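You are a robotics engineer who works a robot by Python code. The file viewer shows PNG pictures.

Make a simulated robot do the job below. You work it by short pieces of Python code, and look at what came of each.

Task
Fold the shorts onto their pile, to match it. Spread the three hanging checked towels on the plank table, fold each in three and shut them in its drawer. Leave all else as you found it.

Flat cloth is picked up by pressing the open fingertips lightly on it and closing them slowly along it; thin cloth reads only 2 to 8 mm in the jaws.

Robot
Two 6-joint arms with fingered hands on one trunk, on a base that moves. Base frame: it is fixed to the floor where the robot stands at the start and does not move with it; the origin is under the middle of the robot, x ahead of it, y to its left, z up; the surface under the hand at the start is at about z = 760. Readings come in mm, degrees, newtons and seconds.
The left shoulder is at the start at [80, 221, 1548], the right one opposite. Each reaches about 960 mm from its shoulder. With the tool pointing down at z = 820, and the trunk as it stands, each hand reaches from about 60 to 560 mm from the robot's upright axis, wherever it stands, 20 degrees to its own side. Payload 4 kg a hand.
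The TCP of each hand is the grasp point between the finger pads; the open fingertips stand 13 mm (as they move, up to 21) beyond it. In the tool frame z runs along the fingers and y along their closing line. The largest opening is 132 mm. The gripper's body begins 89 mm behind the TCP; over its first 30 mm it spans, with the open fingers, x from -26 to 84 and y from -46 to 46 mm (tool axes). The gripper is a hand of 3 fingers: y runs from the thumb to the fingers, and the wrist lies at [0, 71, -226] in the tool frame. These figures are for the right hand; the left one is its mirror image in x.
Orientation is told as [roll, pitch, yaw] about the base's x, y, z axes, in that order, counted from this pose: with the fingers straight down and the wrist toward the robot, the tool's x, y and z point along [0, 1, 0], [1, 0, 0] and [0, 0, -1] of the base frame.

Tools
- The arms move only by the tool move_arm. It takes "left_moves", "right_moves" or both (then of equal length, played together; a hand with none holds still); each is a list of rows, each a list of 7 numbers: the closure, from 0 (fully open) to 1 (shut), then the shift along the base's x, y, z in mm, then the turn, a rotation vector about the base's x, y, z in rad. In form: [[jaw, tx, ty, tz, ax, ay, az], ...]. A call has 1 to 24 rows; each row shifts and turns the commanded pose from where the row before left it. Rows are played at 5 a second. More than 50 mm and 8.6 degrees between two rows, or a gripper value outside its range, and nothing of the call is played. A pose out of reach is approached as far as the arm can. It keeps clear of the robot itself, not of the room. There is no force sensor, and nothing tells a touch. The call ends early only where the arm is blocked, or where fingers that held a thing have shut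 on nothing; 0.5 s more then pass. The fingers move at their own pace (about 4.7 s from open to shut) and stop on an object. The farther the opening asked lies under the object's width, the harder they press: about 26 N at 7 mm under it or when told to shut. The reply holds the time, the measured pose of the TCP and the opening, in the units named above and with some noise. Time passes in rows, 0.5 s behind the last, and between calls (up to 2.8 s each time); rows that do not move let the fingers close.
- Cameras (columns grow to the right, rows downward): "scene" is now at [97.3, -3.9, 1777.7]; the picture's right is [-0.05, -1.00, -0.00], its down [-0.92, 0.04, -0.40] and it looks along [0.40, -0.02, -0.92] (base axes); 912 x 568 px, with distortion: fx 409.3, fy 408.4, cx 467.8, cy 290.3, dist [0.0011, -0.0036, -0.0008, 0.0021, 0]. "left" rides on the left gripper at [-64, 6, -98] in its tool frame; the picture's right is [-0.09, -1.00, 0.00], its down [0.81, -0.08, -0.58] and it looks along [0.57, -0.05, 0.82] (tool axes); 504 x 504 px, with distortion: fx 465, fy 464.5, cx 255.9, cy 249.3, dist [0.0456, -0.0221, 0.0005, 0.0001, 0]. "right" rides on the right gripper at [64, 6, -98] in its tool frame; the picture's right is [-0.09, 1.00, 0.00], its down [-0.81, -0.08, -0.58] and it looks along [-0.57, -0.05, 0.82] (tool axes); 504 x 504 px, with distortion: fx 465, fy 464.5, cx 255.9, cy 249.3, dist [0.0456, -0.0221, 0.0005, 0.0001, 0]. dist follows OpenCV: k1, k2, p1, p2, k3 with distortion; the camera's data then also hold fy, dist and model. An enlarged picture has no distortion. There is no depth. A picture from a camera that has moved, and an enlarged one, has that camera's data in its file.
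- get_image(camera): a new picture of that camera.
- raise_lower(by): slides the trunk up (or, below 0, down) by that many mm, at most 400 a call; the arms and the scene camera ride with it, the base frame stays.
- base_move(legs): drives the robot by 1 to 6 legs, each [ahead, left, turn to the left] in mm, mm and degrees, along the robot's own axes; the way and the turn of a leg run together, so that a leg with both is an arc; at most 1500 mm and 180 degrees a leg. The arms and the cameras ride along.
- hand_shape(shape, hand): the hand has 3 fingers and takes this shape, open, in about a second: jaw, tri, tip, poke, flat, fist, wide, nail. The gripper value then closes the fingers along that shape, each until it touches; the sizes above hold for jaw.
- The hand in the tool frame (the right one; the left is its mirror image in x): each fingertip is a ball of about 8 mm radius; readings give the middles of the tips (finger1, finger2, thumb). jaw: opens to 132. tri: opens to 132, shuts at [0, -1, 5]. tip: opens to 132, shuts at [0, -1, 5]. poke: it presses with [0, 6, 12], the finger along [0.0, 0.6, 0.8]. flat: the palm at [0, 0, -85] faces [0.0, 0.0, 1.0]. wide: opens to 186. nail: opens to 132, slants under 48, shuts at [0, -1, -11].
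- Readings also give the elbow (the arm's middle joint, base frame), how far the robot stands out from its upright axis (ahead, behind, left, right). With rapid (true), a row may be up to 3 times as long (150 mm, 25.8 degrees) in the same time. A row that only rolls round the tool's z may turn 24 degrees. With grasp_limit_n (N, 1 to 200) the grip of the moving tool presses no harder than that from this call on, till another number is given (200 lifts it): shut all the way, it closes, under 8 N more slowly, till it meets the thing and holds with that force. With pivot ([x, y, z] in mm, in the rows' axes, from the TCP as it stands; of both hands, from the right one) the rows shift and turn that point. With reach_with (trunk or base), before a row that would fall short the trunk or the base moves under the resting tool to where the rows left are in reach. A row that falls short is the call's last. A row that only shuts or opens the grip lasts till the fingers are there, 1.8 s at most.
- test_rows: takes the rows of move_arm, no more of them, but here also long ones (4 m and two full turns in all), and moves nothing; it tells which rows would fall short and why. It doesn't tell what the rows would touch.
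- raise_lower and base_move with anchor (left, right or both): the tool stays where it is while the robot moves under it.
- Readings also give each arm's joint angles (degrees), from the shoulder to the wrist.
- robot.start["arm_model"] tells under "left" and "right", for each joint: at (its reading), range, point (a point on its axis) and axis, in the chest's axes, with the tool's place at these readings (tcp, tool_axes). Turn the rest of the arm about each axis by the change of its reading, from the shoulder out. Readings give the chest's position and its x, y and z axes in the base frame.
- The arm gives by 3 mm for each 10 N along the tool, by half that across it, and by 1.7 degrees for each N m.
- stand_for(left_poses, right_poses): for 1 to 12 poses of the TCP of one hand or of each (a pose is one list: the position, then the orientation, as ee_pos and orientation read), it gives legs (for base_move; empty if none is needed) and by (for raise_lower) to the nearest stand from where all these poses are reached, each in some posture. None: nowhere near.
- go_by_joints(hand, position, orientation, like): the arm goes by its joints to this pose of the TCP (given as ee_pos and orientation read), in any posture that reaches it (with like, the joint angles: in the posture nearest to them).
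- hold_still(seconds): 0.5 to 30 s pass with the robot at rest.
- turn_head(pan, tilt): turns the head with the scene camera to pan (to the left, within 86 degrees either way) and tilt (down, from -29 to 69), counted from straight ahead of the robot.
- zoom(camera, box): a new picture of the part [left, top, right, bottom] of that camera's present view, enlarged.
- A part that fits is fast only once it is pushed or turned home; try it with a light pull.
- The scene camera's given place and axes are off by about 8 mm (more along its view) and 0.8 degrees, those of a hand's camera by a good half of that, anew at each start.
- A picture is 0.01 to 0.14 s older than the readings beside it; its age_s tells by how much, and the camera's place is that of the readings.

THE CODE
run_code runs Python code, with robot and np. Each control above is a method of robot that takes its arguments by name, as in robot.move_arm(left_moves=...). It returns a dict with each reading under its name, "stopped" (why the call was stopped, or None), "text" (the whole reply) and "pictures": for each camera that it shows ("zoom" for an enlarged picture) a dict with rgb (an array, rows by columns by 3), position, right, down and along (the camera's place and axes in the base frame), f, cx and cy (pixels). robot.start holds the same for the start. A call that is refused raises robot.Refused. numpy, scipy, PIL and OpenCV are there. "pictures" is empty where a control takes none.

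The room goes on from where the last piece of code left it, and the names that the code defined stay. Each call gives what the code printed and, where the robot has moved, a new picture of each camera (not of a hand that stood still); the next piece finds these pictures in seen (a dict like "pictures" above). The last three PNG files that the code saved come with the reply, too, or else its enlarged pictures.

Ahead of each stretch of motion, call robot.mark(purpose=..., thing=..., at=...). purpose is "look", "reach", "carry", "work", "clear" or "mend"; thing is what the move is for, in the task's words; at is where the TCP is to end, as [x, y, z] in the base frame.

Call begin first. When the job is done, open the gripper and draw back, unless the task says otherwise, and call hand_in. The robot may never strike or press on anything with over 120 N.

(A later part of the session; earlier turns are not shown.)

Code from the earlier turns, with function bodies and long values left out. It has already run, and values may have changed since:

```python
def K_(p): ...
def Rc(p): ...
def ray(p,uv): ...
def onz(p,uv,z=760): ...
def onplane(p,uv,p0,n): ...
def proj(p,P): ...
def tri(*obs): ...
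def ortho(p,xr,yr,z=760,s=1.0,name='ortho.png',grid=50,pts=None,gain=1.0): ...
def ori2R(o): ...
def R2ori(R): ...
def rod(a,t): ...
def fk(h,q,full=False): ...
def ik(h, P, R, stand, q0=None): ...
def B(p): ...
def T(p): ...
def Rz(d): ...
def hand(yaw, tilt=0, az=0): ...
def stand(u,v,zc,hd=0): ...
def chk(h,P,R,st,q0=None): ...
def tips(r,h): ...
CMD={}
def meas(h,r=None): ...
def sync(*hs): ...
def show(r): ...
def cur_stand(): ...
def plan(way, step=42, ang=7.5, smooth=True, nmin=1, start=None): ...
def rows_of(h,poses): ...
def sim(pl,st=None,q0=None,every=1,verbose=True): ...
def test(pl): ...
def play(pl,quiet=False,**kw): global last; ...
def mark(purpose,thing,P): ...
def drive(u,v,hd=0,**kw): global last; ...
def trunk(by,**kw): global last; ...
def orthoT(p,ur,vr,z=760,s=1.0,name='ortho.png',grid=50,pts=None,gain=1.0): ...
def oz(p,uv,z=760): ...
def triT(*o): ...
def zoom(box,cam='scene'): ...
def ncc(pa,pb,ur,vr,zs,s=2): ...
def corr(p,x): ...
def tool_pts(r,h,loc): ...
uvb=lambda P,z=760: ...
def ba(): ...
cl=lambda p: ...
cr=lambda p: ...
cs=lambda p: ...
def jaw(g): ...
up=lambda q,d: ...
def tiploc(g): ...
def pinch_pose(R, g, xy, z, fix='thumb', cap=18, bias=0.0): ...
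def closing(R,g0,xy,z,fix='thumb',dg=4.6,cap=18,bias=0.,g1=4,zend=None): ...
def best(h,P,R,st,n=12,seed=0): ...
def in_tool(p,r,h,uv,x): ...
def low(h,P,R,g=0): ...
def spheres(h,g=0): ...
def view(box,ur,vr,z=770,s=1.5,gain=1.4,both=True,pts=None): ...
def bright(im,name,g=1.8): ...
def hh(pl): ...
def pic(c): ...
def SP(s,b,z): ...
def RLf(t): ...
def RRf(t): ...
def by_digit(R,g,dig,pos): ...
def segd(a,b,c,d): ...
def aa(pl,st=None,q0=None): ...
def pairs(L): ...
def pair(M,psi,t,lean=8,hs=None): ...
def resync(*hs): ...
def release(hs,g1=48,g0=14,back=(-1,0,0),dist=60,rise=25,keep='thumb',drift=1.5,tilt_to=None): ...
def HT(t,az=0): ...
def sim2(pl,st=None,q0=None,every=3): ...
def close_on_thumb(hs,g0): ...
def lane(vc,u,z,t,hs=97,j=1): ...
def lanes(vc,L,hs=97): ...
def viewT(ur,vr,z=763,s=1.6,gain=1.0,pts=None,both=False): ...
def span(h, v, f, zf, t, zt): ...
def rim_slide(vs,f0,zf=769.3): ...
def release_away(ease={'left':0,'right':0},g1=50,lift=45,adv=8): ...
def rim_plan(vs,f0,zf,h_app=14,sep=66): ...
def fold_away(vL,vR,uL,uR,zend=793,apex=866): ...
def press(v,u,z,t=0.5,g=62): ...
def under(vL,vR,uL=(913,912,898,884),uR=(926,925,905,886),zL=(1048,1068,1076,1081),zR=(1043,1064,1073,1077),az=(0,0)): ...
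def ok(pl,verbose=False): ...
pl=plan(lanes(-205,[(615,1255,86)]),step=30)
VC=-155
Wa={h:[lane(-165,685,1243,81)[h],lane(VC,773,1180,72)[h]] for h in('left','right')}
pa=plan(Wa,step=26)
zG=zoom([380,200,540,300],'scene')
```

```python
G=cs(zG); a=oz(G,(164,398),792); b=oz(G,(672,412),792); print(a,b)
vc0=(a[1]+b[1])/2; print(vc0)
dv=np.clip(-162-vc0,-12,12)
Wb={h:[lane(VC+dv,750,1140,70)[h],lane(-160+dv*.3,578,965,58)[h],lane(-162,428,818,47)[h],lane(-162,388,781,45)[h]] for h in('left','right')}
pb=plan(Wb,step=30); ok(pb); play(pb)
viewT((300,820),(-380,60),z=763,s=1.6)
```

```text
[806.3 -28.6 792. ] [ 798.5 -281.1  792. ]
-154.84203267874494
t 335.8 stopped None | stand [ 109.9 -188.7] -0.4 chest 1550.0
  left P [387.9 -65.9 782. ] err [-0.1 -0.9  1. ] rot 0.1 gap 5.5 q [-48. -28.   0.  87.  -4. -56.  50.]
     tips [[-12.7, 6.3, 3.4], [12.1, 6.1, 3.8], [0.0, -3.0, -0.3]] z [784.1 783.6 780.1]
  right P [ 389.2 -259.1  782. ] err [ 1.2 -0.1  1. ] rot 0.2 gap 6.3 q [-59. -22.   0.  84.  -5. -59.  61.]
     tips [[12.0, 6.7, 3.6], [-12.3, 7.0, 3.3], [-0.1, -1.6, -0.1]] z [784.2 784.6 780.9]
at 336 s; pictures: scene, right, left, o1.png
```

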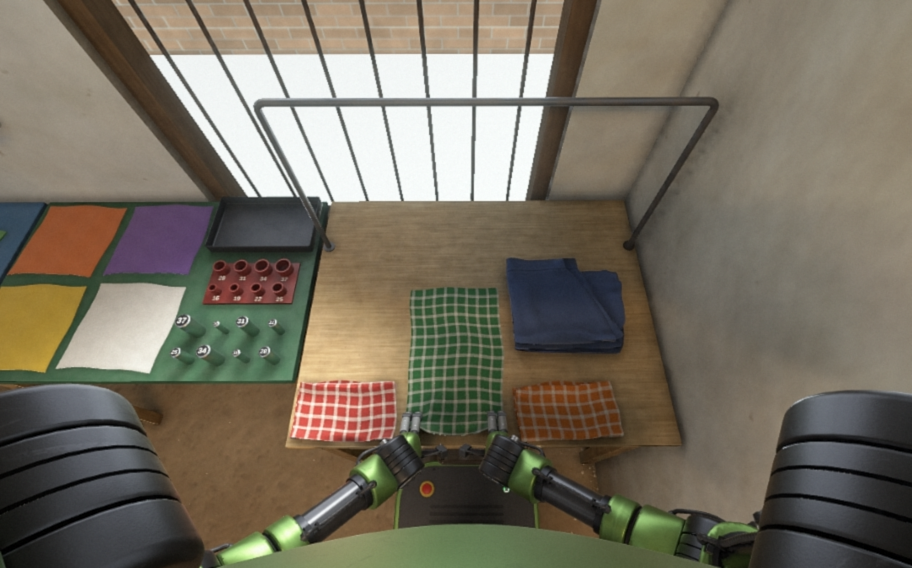

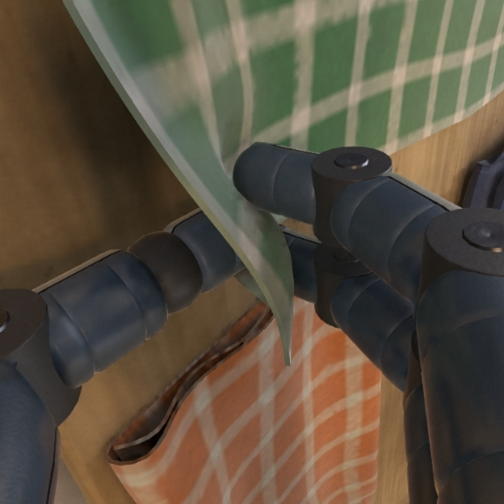

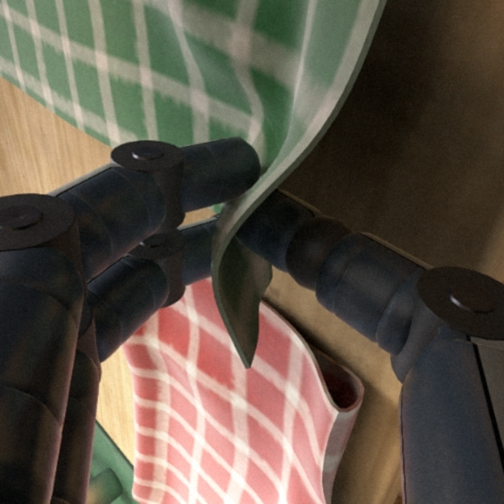

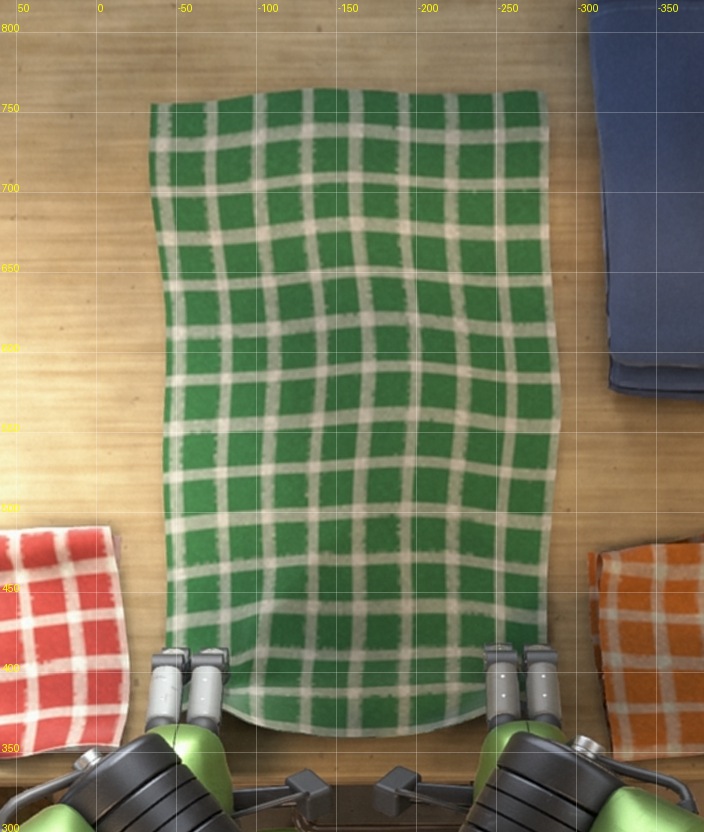

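```python
pl=release(['left','right'],g1=44,g0=5,dist=32,rise=6); ok(pl)
mark('clear','green checked towel',pl['right'][-1][0]); play(pl)
viewT((300,820),(-380,60),z=763,s=1.6)
```

```text
t 338.3 stopped None | stand [ 109.9 -188.7] -0.4 chest 1550.0
  left P [358.4 -65.7 800.5] err [ 0.5 -0.7  1.1] rot 0.2 gap 44.6 q [-59. -32.   0.  92.  -5. -58.  61.]
     tips [[-12.1, 30.1, 5.7], [12.2, 29.9, 6.0], [0.0, -32.5, 4.3]] z [817.7 817.4 774.5]
  right P [ 359.2 -258.9  800.6] err [1.3 0.1 1.2] rot 0.2 gap 44.3 q [-68. -25.   0.  89.  -5. -62.  70.]
     tips [[12.5, 30.6, 5.6], [-11.6, 30.5, 4.9], [-0.4, -32.1, 3.4]] z [818.2 818.6 775.6]
at 338 s; pictures: scene, right, left, o1.png
```

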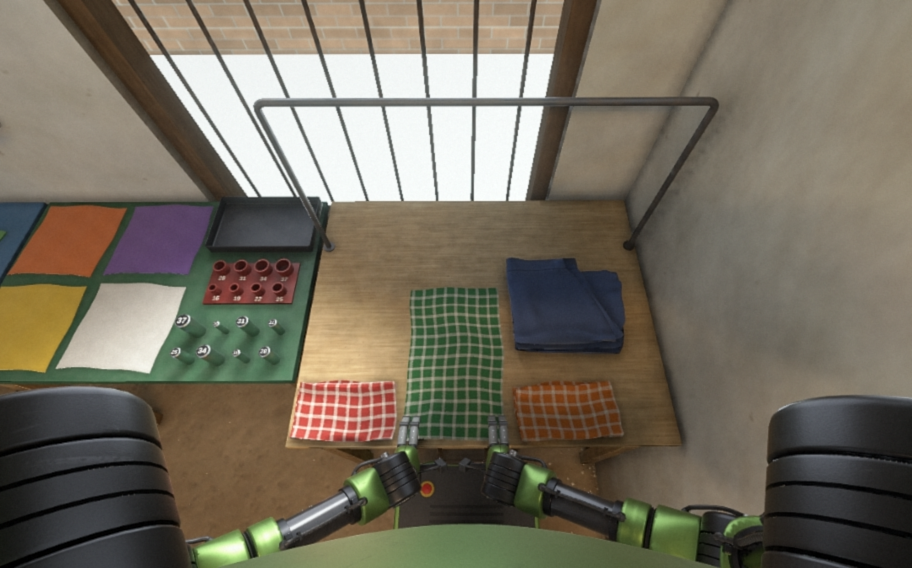

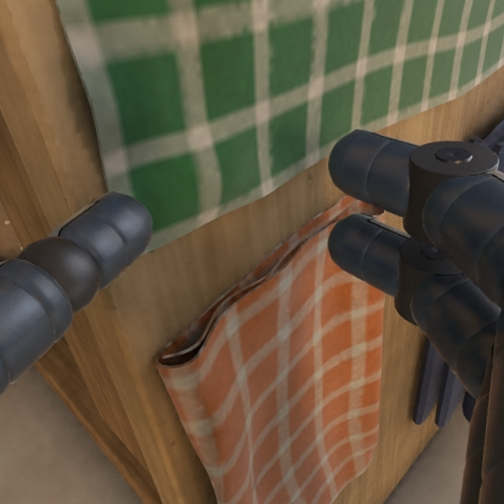

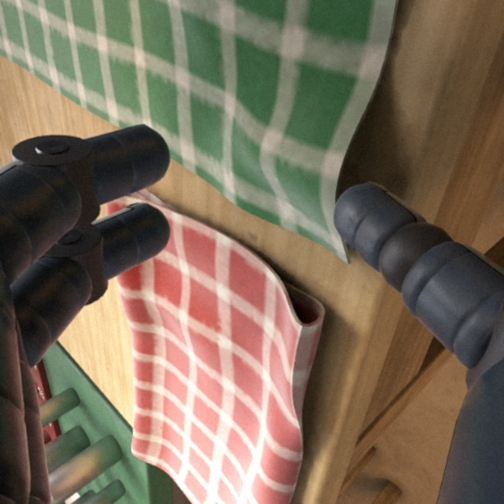

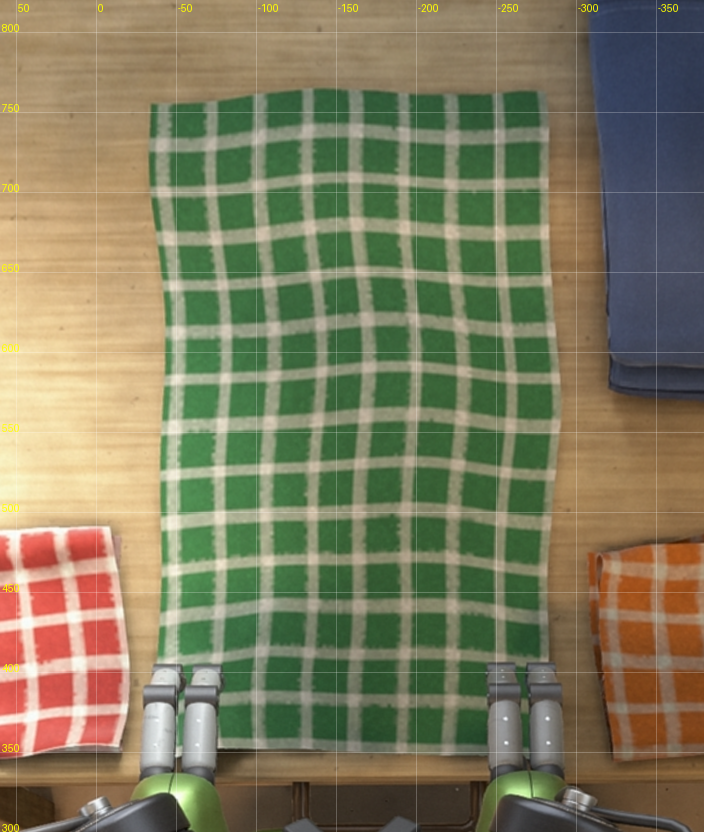

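```python
resync()
app,sl=rim_plan({'left':-64,'right':-257},388,767.5)
pa=plan({h:app[h][:1] for h in app},step=16); ok(pa); print(hh(pa),hh(sl),len(sl['left']))
mark('reach','green checked towel',app['right'][-1][0]); play(pa)
```

```text
23 23 13
t 339.7 stopped None | stand [ 109.9 -188.7] -0.4 chest 1550.0
  left P [354.6 -64.7 777. ] err [ 0.3 -0.7 -0.2] rot 0.2 gap 51.1 q [-29. -22.   0.  88.  11. -87.  27.]
     tips [[-12.6, 33.2, 5.5], [12.1, 33.1, 5.0], [-0.5, -34.7, 4.3]] z [780.8 781.4 763.3]
  right P [ 354.6 -257.5  776.9] err [ 0.3 -0.5 -0.3] rot 0.2 gap 50.5 q [-42. -17.   0.  84.  16. -86.  38.]
     tips [[12.4, 33.9, 5.5], [-12.1, 32.6, 4.8], [-0.7, -34.8, 4.0]] z [781.1 781.4 763.3]
at 340 s; pictures: scene, right, left
```

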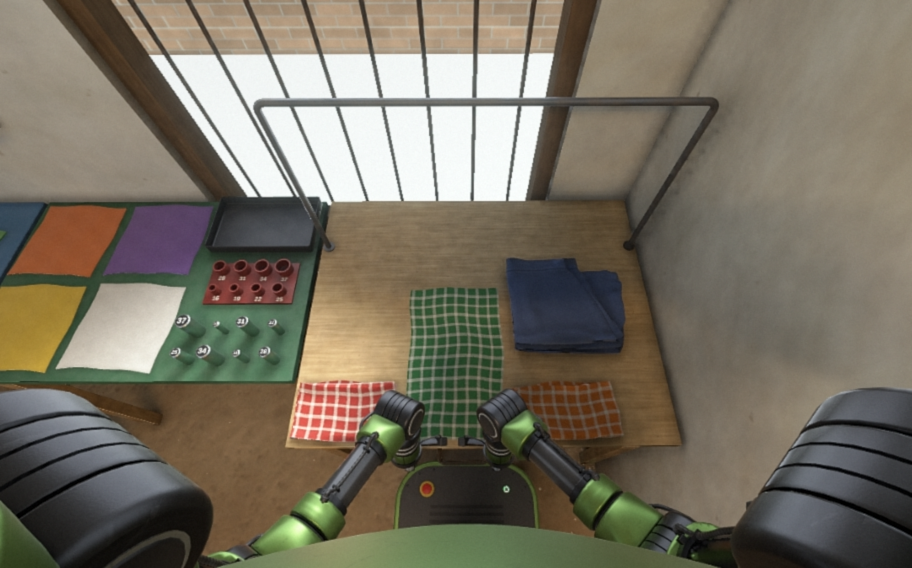

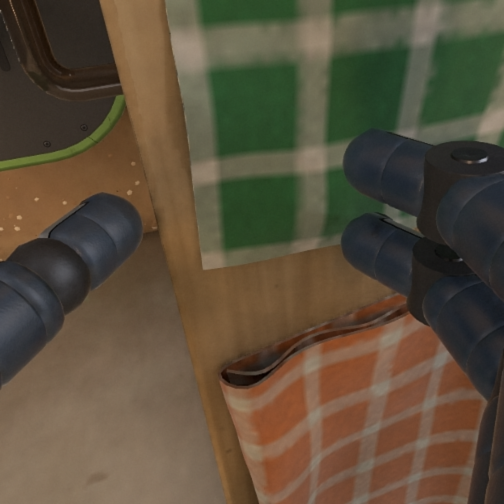

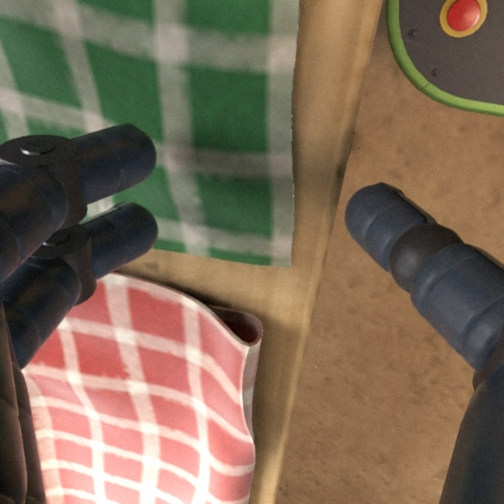

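```python
print(oz(cl(seen['left']),(291,265),763),oz(cr(seen['right']),(202,269),763))
full={h:[up(app[h][1],5),app[h][1],app[h][1]]+sl[h] for h in app}; ok(full)
mark('work','green checked towel',sl['right'][-1][0]); play(full)
viewT((280,800),(-380,60),z=763,s=1.6)
```

```text
[343.9 -40.1 763. ] [ 343.3 -279.1  763. ]
t 343.5 stopped None | stand [ 109.9 -188.7] -0.4 chest 1550.0
  left P [322.6 -63.7 774.4] err [-0.1  0.3 -0.2] rot 0.2 gap 0.0 q [-77. -31.   0.  87.  -6. -54.  81.]
     tips [[-11.9, 4.5, 4.8], [12.2, 5.2, 6.9], [0.1, -5.8, 4.5]] z [774.1 773.2 767.1]
  right P [ 322.7 -257.2  774.3] err [-0.  -0.2 -0.3] rot 0.3 gap 5.3 q [-81. -24.   0.  83.  -6. -59.  84.]
     tips [[11.5, -1.9, 3.6], [-12.0, -2.2, 3.3], [0.4, -14.8, 2.2]] z [770.4 770.5 762.3]
at 344 s; pictures: scene, right, left, o1.png
```

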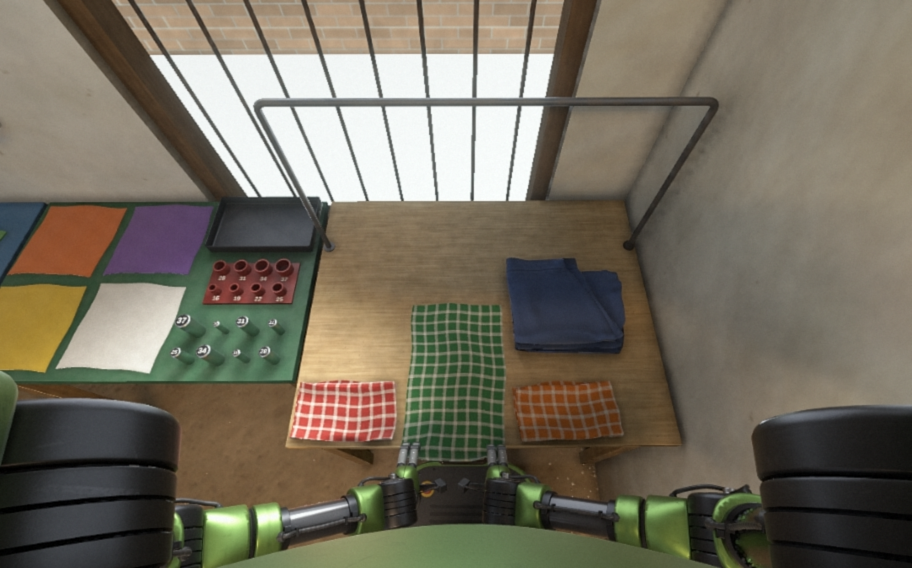

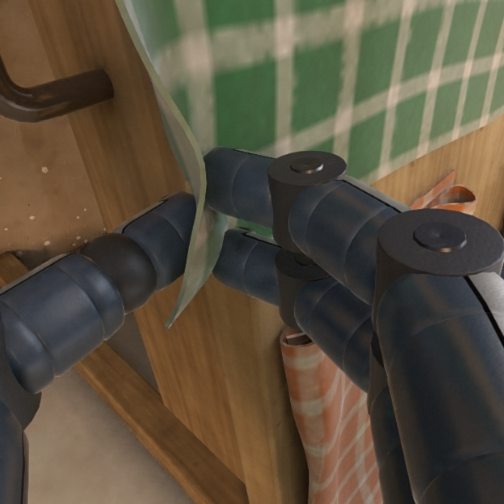

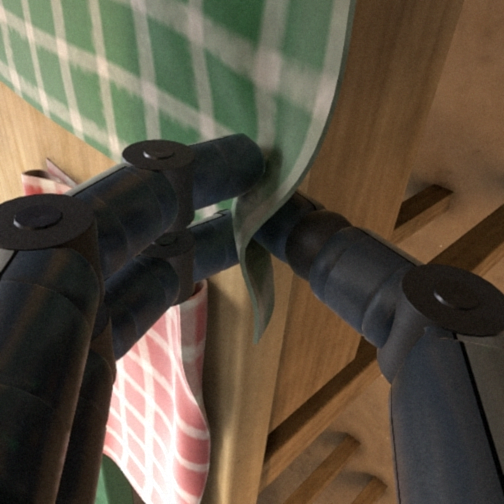

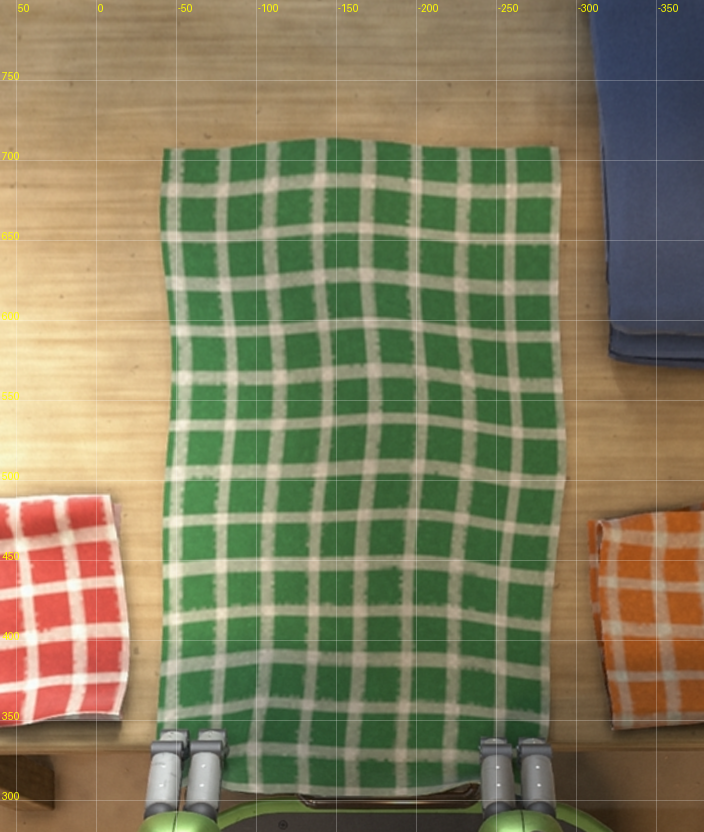

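```python
pl=fold_away(-71,-264,516,521); ok(pl); print(hh(pl))
mark('work','green checked towel',pl['right'][-1][0]); play(pl)
viewT((320,760),(-380,60),z=765,s=1.6)
```

```text
23
t 347.4 stopped None | stand [ 109.9 -188.7] -0.4 chest 1550.0
  left P [515.3 -71.1 793.3] err [-0.7 -0.1  0.3] rot 0.3 gap 0.0 q [ -14.   14.    0.   51.   10. -107.   13.]
     tips [[-11.9, 4.5, 4.8], [13.6, 4.7, 4.9], [0.1, -2.4, 3.7]] z [788.2 788.1 789.8]
  right P [ 520.  -264.3  793.2] err [-1.  -0.3  0.2] rot 0.2 gap 3.4 q [ -20.   19.    0.   44.   14. -104.   18.]
     tips [[12.5, -3.5, 2.7], [-12.2, -2.9, 2.9], [-0.1, -12.6, 1.0]] z [790.7 790.5 793.1]
at 347 s; pictures: scene, right, left, o1.png
```

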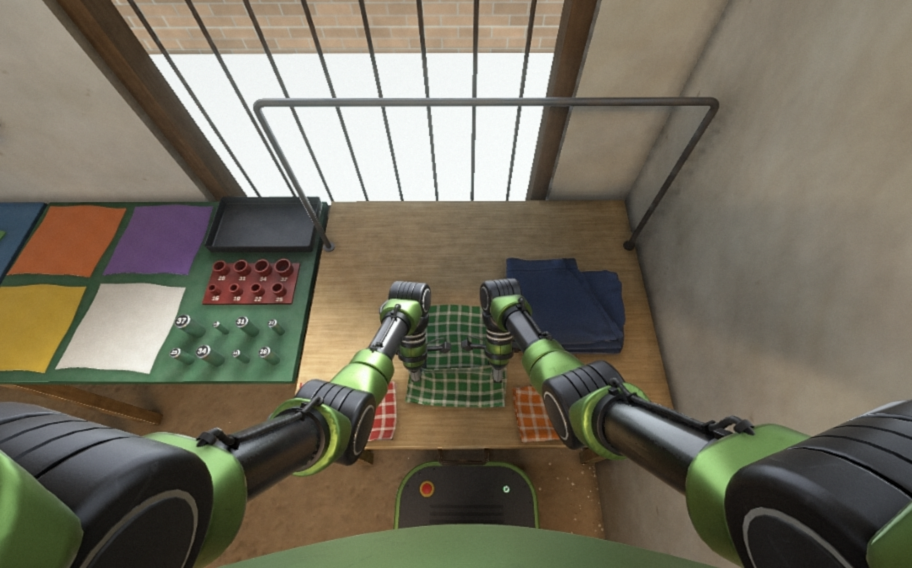

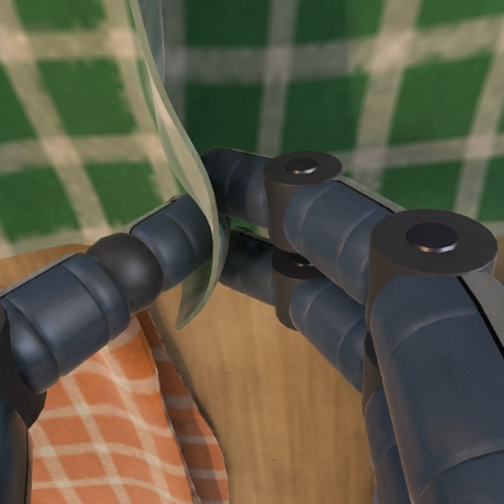

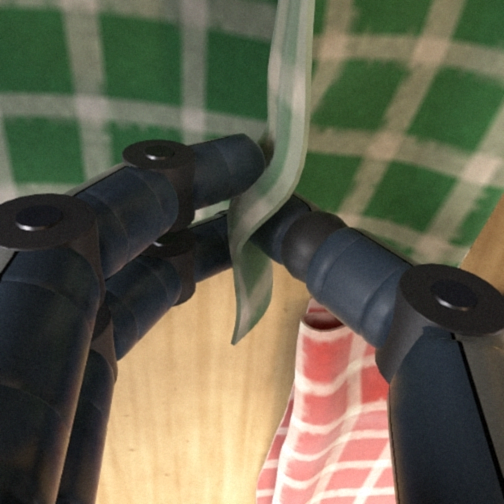

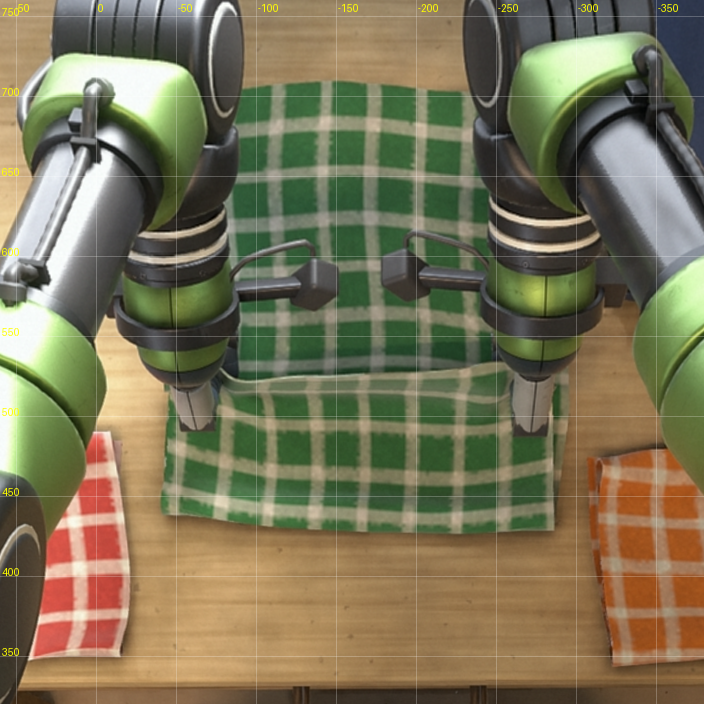

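```python
pl=release_away(lift=20,adv=6,g1=48); ok(pl)
mark('clear','green checked towel',pl['right'][-1][0]); play(pl)
viewT((320,760),(-380,60),z=765,s=1.6)
```

```text
t 350.8 stopped None | stand [ 109.9 -188.7] -0.4 chest 1550.0
  left P [544.5 -70.4 810.6] err [ 0.2  0.6 -0.8] rot 0.3 gap 47.7 q [ -13.   18.    0.   49.    9. -109.   12.]
     tips [[-11.8, 32.3, 5.4], [11.6, 32.3, 5.2], [0.0, -33.0, 4.1]] z [803.1 803.3 808.6]
  right P [ 549.6 -263.8  810.4] err [ 0.3  0.2 -1. ] rot 0.2 gap 46.5 q [ -19.   23.    0.   41.   13. -106.   17.]
     tips [[11.9, 32.2, 4.2], [-12.6, 31.9, 5.4], [-0.1, -32.9, 3.8]] z [803.9 802.8 808.9]
at 351 s; pictures: scene, right, left, o1.png
```

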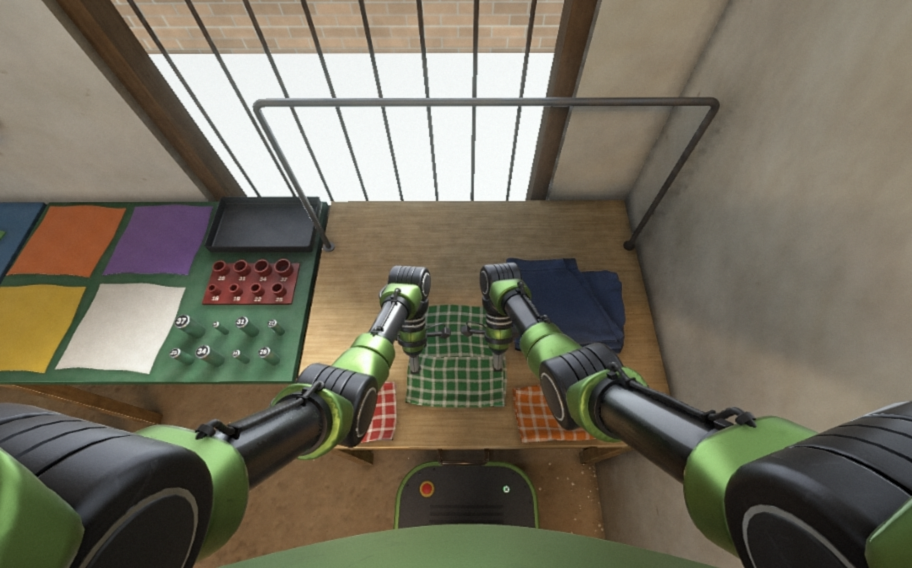

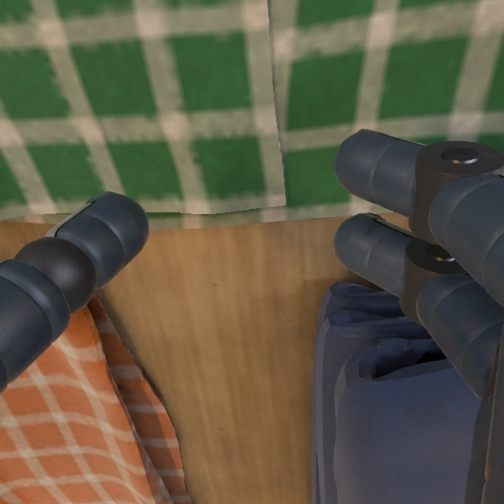

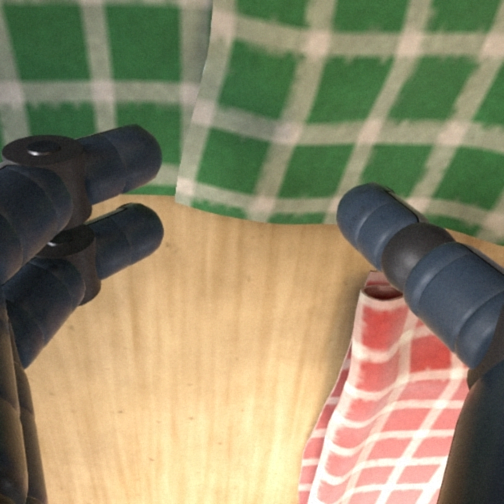

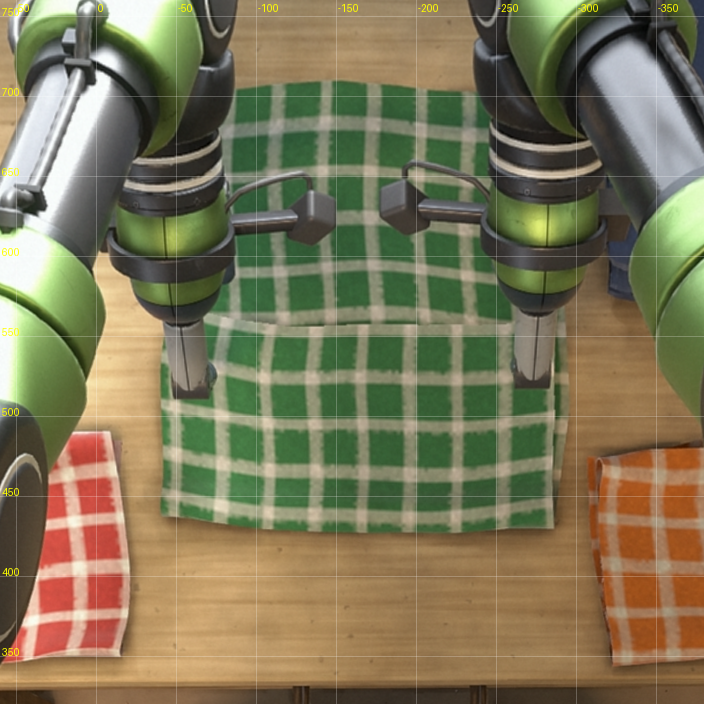

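```python
app,sl=rim_plan({'left':-67,'right':-259},473,767.8)
W={h:[((CMD[h][0][0]-45,app[h][0][0][1],808),HT(1),jaw(48))]+app[h] for h in app}
pa=plan(W,step=22); print(len(pa['left']),len(sl['left']),hh(pa),hh(sl)); ok(pa)
mark('reach','green checked towel',pa['right'][-1][0]); play(pa)
errs=[meas(h)[0][2]-CMD[h][0][2] for h in app]; print(errs)
assert min(errs)>0.8
ok(sl); mark('work','green checked towel',sl['right'][-1][0]); play(sl)
viewT((280,660),(-380,60),z=765,s=1.8)
```

```text
6 19 22 22
t 352.6 stopped None | stand [ 110.  -188.7] -0.4 chest 1550.4
  left P [442.3 -66.6 776.7] err [1.5 0.4 1.9] rot 0.6 gap 48.1 q [ -16.    2.    0.   63.   11. -106.   16.]
     tips [[-11.8, 32.3, 5.4], [11.9, 30.7, 5.7], [0.0, -33.0, 4.1]] z [769.8 769.7 774.1]
  right P [ 440.7 -258.5  777. ] err [-0.1  0.5  2.2] rot 0.1 gap 47.3 q [ -25.    6.    0.   59.   17. -104.   23.]
     tips [[11.9, 32.2, 4.2], [-12.6, 31.9, 5.4], [-0.1, -32.9, 3.8]] z [771.1 769.9 774.9]
[np.float64(1.9387763255302843), np.float64(2.238776325530239)]
t 357.9 stopped None | stand [ 109.9 -188.7] -0.4 chest 1550.0
  left P [322.2 -67.6 774.5] err [-0.5 -0.6 -0.4] rot 0.4 gap 12.2 q [-78. -31.   0.  86.  -6. -54.  82.]
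     tips [[-11.4, 7.0, -0.4], [12.5, -2.3, 2.8], [-0.5, -13.4, -0.4]] z [779.8 770.8 765.3]
  right P [ 322.3 -257.3  774.9] err [-0.4  1.7  0. ] rot 0.4 gap 0.0 q [-82. -24.   0.  83.  -6. -59.  84.]
     tips [[12.4, 5.5, 6.1], [-12.1, 5.7, 6.1], [0.2, -4.5, 4.2]] z [774.5 774.7 768.7]
at 358 s; pictures: scene, right, left, o1.png
```

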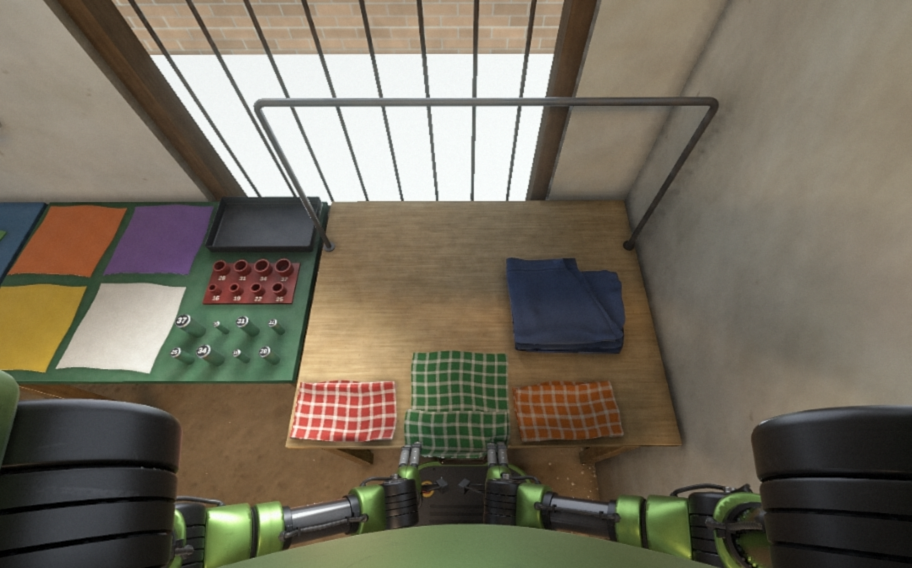

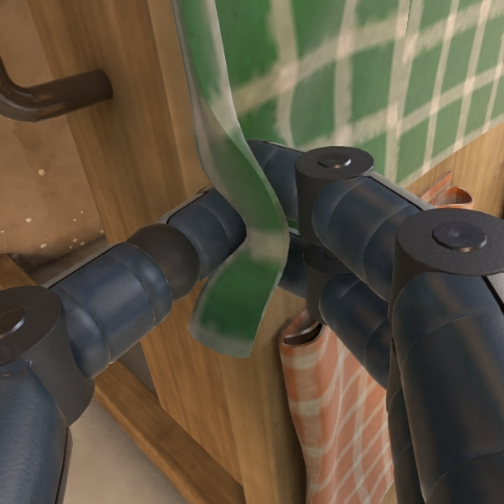

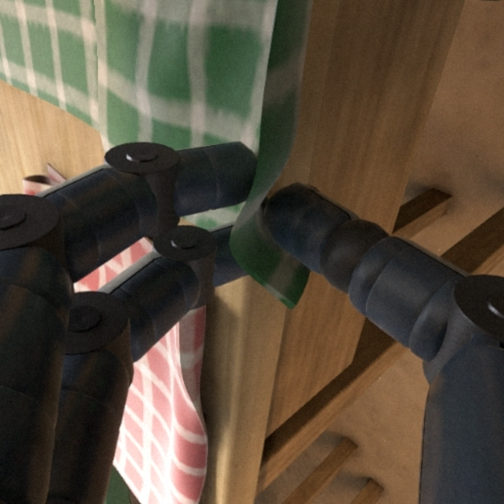

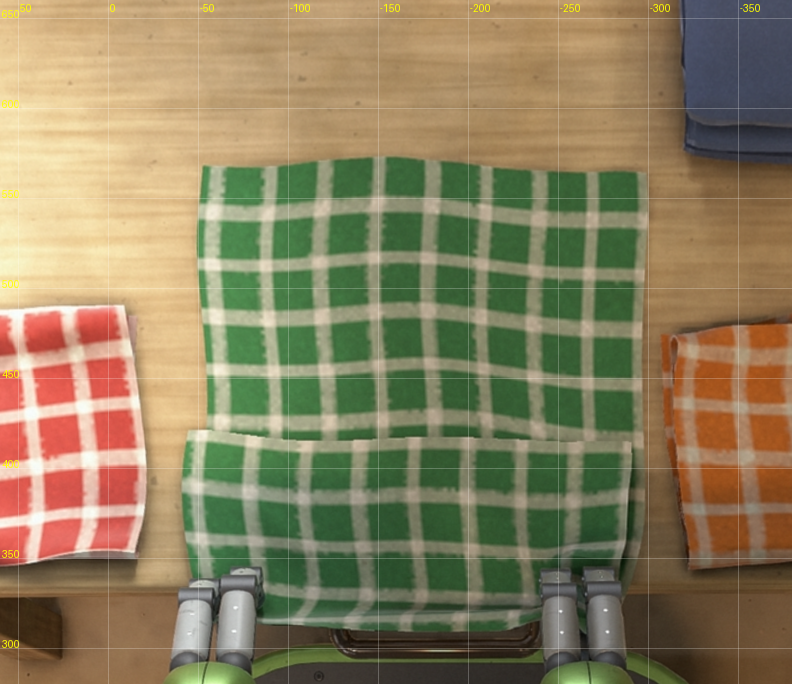

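```python
pl=fold_away(-75,-267,528,516); ok(pl); print(hh(pl))
mark('work','green checked towel',pl['right'][-1][0]); play(pl)
viewT((320,700),(-380,60),z=768,s=1.8)
```

```text
22
t 361.1 stopped None | stand [ 110.  -188.7] -0.4 chest 1550.0
  left P [528.2 -75.6 792.7] err [ 0.2 -0.6 -0.3] rot 0.2 gap 10.3 q [ -14.   17.    0.   47.   10. -106.   13.]
     tips [[-12.0, 6.0, 0.8], [12.9, -0.9, 4.7], [-0.1, -12.0, 0.3]] z [791.5 788.  793.2]
  right P [ 516.8 -266.1  791.9] err [ 0.8  0.9 -1.1] rot 0.2 gap 0.0 q [ -20.   18.    0.   45.   14. -104.   18.]
     tips [[12.4, 5.5, 6.1], [-12.1, 5.7, 6.1], [0.2, -4.5, 4.2]] z [785.5 785.4 788. ]
at 361 s; pictures: scene, right, left, o1.png
```

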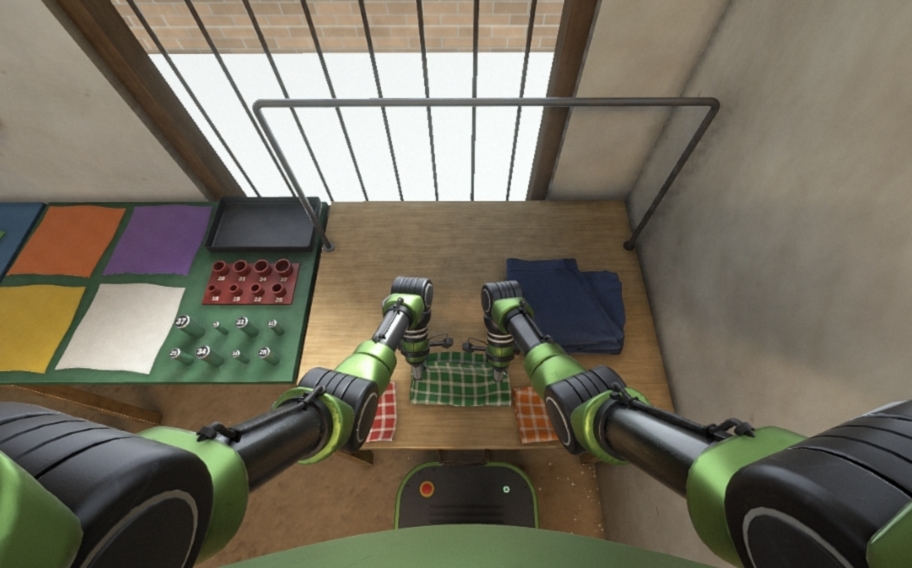

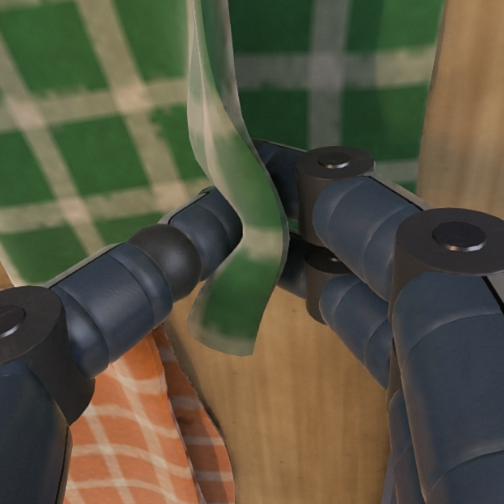

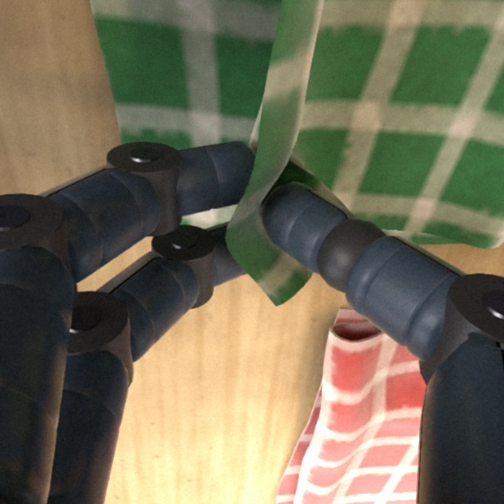

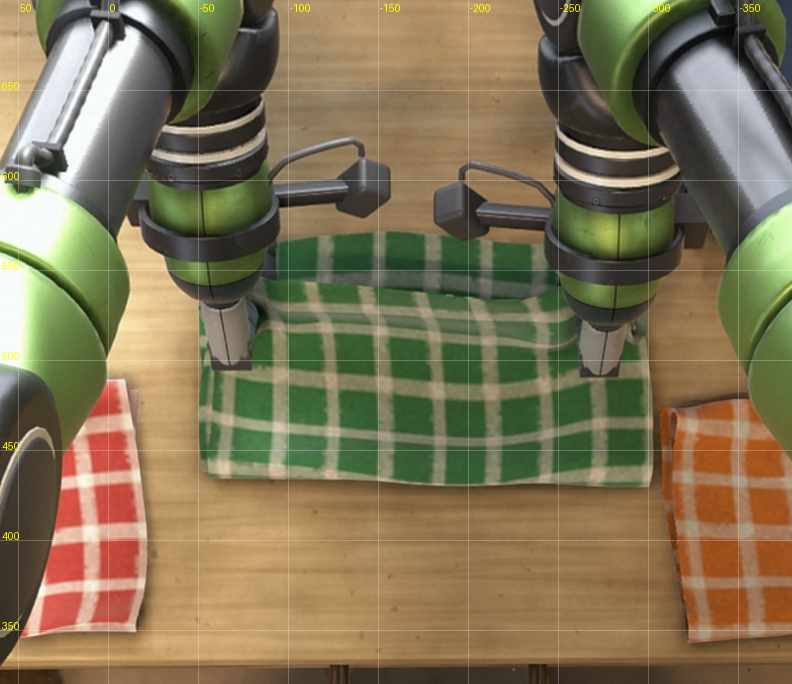

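```python
pl=release_away(lift=30)
for h in pl:
    e=pl[h][-1]; pl[h]+=[(e[0]+[0,0,18],HT(2),e[2])]
ok(pl)
mark('clear','green checked towel',pl['right'][-1][0]); play(pl)
viewT((300,700),(-600,260),z=768,s=1.05)
```

```text
t 364.5 stopped None | stand [ 109.8 -188.6] -0.4 chest 1550.0
  left P [557.7 -75.  838.3] err [-1.3  0.  -1. ] rot 0.2 gap 48.5 q [ -14.   13.    0.   62.    9. -112.   14.]
     tips [[-12.6, 33.0, 6.5], [11.7, 33.2, 5.3], [0.2, -33.6, 5.3]] z [832.9 834.1 831.9]
  right P [ 545.9 -267.4  837.8] err [-1.2 -0.4 -1.5] rot 0.2 gap 48.6 q [ -19.   14.    0.   61.   12. -111.   19.]
     tips [[12.0, 33.2, 5.4], [-12.7, 33.2, 5.2], [0.6, -34.1, 5.3]] z [833.5 833.6 831.4]
at 365 s; pictures: scene, right, left, o1.png
```

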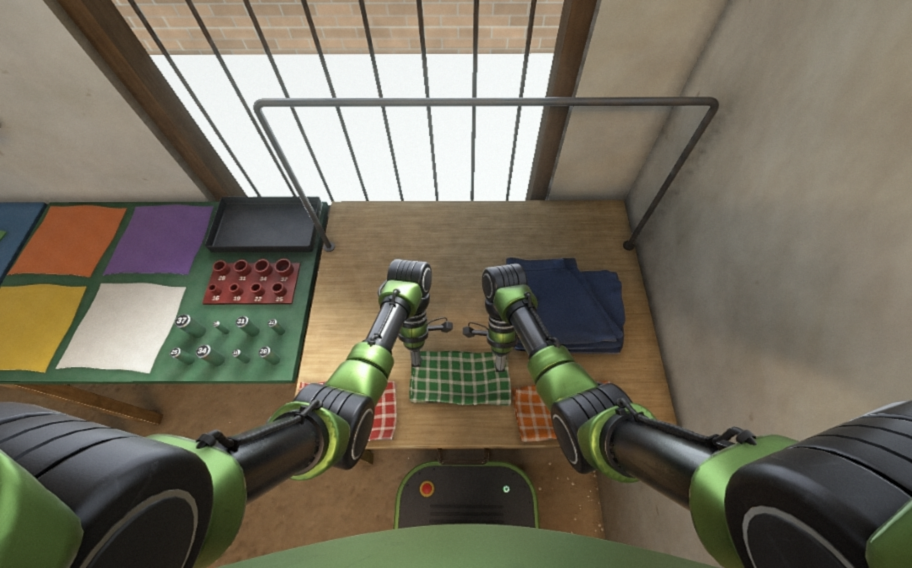

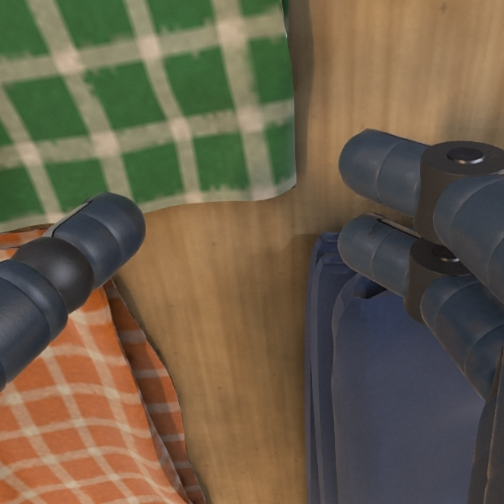

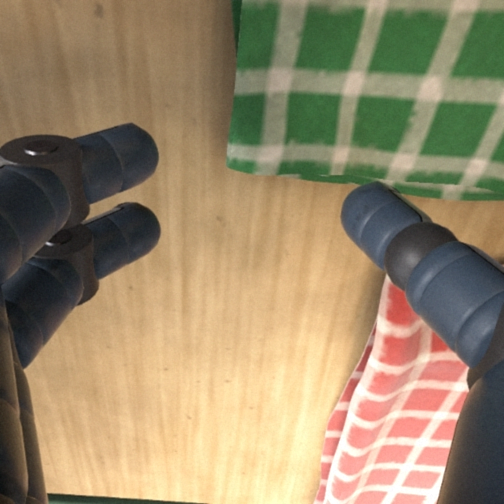

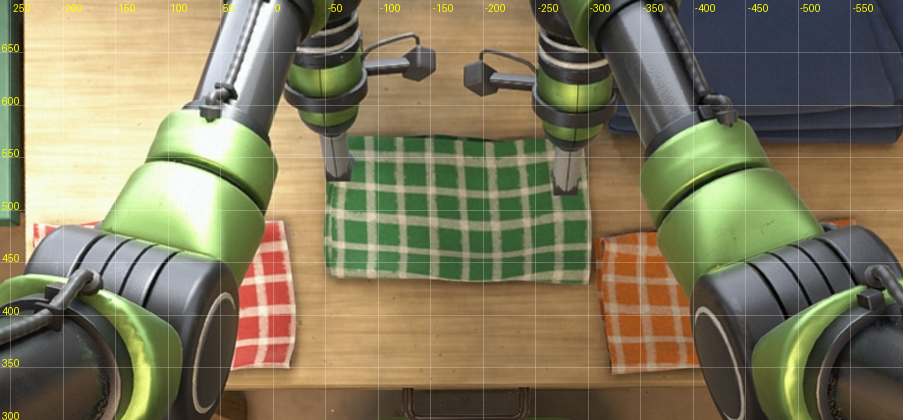

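```python
W={'left':[press(-78,522,808),press(-80,505,784),press(-80,505,769.8)],'right':[press(-270,516,808),press(-273,503,784),press(-273,503,769.8)]}
p1=plan(W,step=22); st={h:p1[h][-1] for h in p1}
p2=plan({h:[(st[h][0]+d,st[h][1],st[h][2]) for d in([-25,10,0],[-84,13,0])] for h in st},step=18,start=st)
e={h:p2[h][-1] for h in p2}
p3=plan({h:[up(e[h],14),(e[h][0]+[10,0,70],HT(12),e[h][2])] for h in e},step=26,start=e)
full={h:p1[h]+[p1[h][-1]]+p2[h]+[p2[h][-1]]+p3[h] for h in p1}; print(len(full['left']),hh(full)); ok(full)
mark('carry','green checked towel',p2['right'][-1][0]); play(full)
for h in('left','right'): print([ (np.round(j['range']).tolist()) for j in robot.start['arm_model'][h]['joints']] if 'joints' in robot.start['arm_model'][h] else robot.start['arm_model'][h])
```

```text
15 22
t 368.9 stopped None | stand [ 109.9 -188.7] -0.4 chest 1550.0
  left P [417.9 -66.7 842.6] err [-0.5  0.3 -1.8] rot 0.3 gap 61.8 q [ -21.  -15.    0.   95.   10. -106.   22.]
     tips [[-11.4, 39.0, 5.9], [11.2, 38.6, 5.9], [-0.2, -40.1, 5.8]] z [844.8 844.8 828.7]
  right P [ 416.1 -260.6  843.7] err [-0.3 -0.6 -0.7] rot 0.1 gap 61.6 q [ -32.  -12.    0.   92.   14. -104.   32.]
     tips [[12.4, 39.5, 5.1], [-12.7, 37.9, 6.1], [-0.1, -39.8, 3.4]] z [846.9 845.6 832.1]
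{'at': [-15.9, 21.22, 0.0, 53.26, 11.04, -112.95, 16.67], 'range': [[-107.0, 107.0], [-66.0, 124.0], [0.0, 0.0], [2.0, 147.0], [-164.0, 164.0], [-115.0, 115.0], [-172.0, 172.0]], 'point': [[75.9, 221.7, 103.8], [76.2, 221.7, 0.2], [115.6, 210.5, -104.6], [241.6, 174.6, -335.2], [333.4, 148.5, -400.8], [549.1, 87.1, -462.4], [504.3, 87.0, -516.2]], 'axis': [[-0.0025, 0.0006, 1.0], [-0.2739, -0.9618, -0.0001], [0.0, 0.0, 0.0], [-0.2739, -0.9618, -0.0001], [-0.9274, 0.2641, 0.265], [-0.22, -0.9579, 0.1845], [0.6403, 0.0009, 0.7682]], 'slides': [False, False, False, False, False, False, False], 'tcp': [479.1, 86.9, -688.3], 'tool_axes': [[-0.0004, 1.0, -0.0009], [1.0, 0.0004, 0.0033], [0.0033, -0.0009, -1.0]]}
{'at': [12.52, 12.08, 0.0, 62.79, -8.65, -113.86, -13.13], 'range': [[-107.0, 107.0], [-66.0, 124.0], [0.0, 0.0], [2.0, 147.0], [-164.0, 164.0], [-115.0, 115.0], [-172.0, 172.0]], 'point': [[75.9, -219.9, 104.1], [76.2, -220.0, 0.5], [99.4, -225.1, -109.5], [189.9, -245.2, -358.0], [283.5, -266.0, -423.0], [502.8, -314.7, -483.1], [458.0, -314.6, -536.9]], 'axis': [[0.0025, -0.0006, -1.0], [-0.2168, -0.9762, 0.0], [0.0, 0.0, 0.0], [-0.2168, -0.9762, 0.0], [0.943, -0.2094, -0.2586], [-0.1764, -0.9735, 0.1453], [-0.6395, 0.0011, -0.7688]], 'slides': [False, False, False, False, False, False, False], 'tcp': [433.1, -314.6, -709.0], 'tool_axes': [[0.0018, 1.0, 0.0], [1.0, -0.0018, 0.0043], [0.0043, 0.0, -1.0]]}
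at 369 s; pictures: scene, right, left
```

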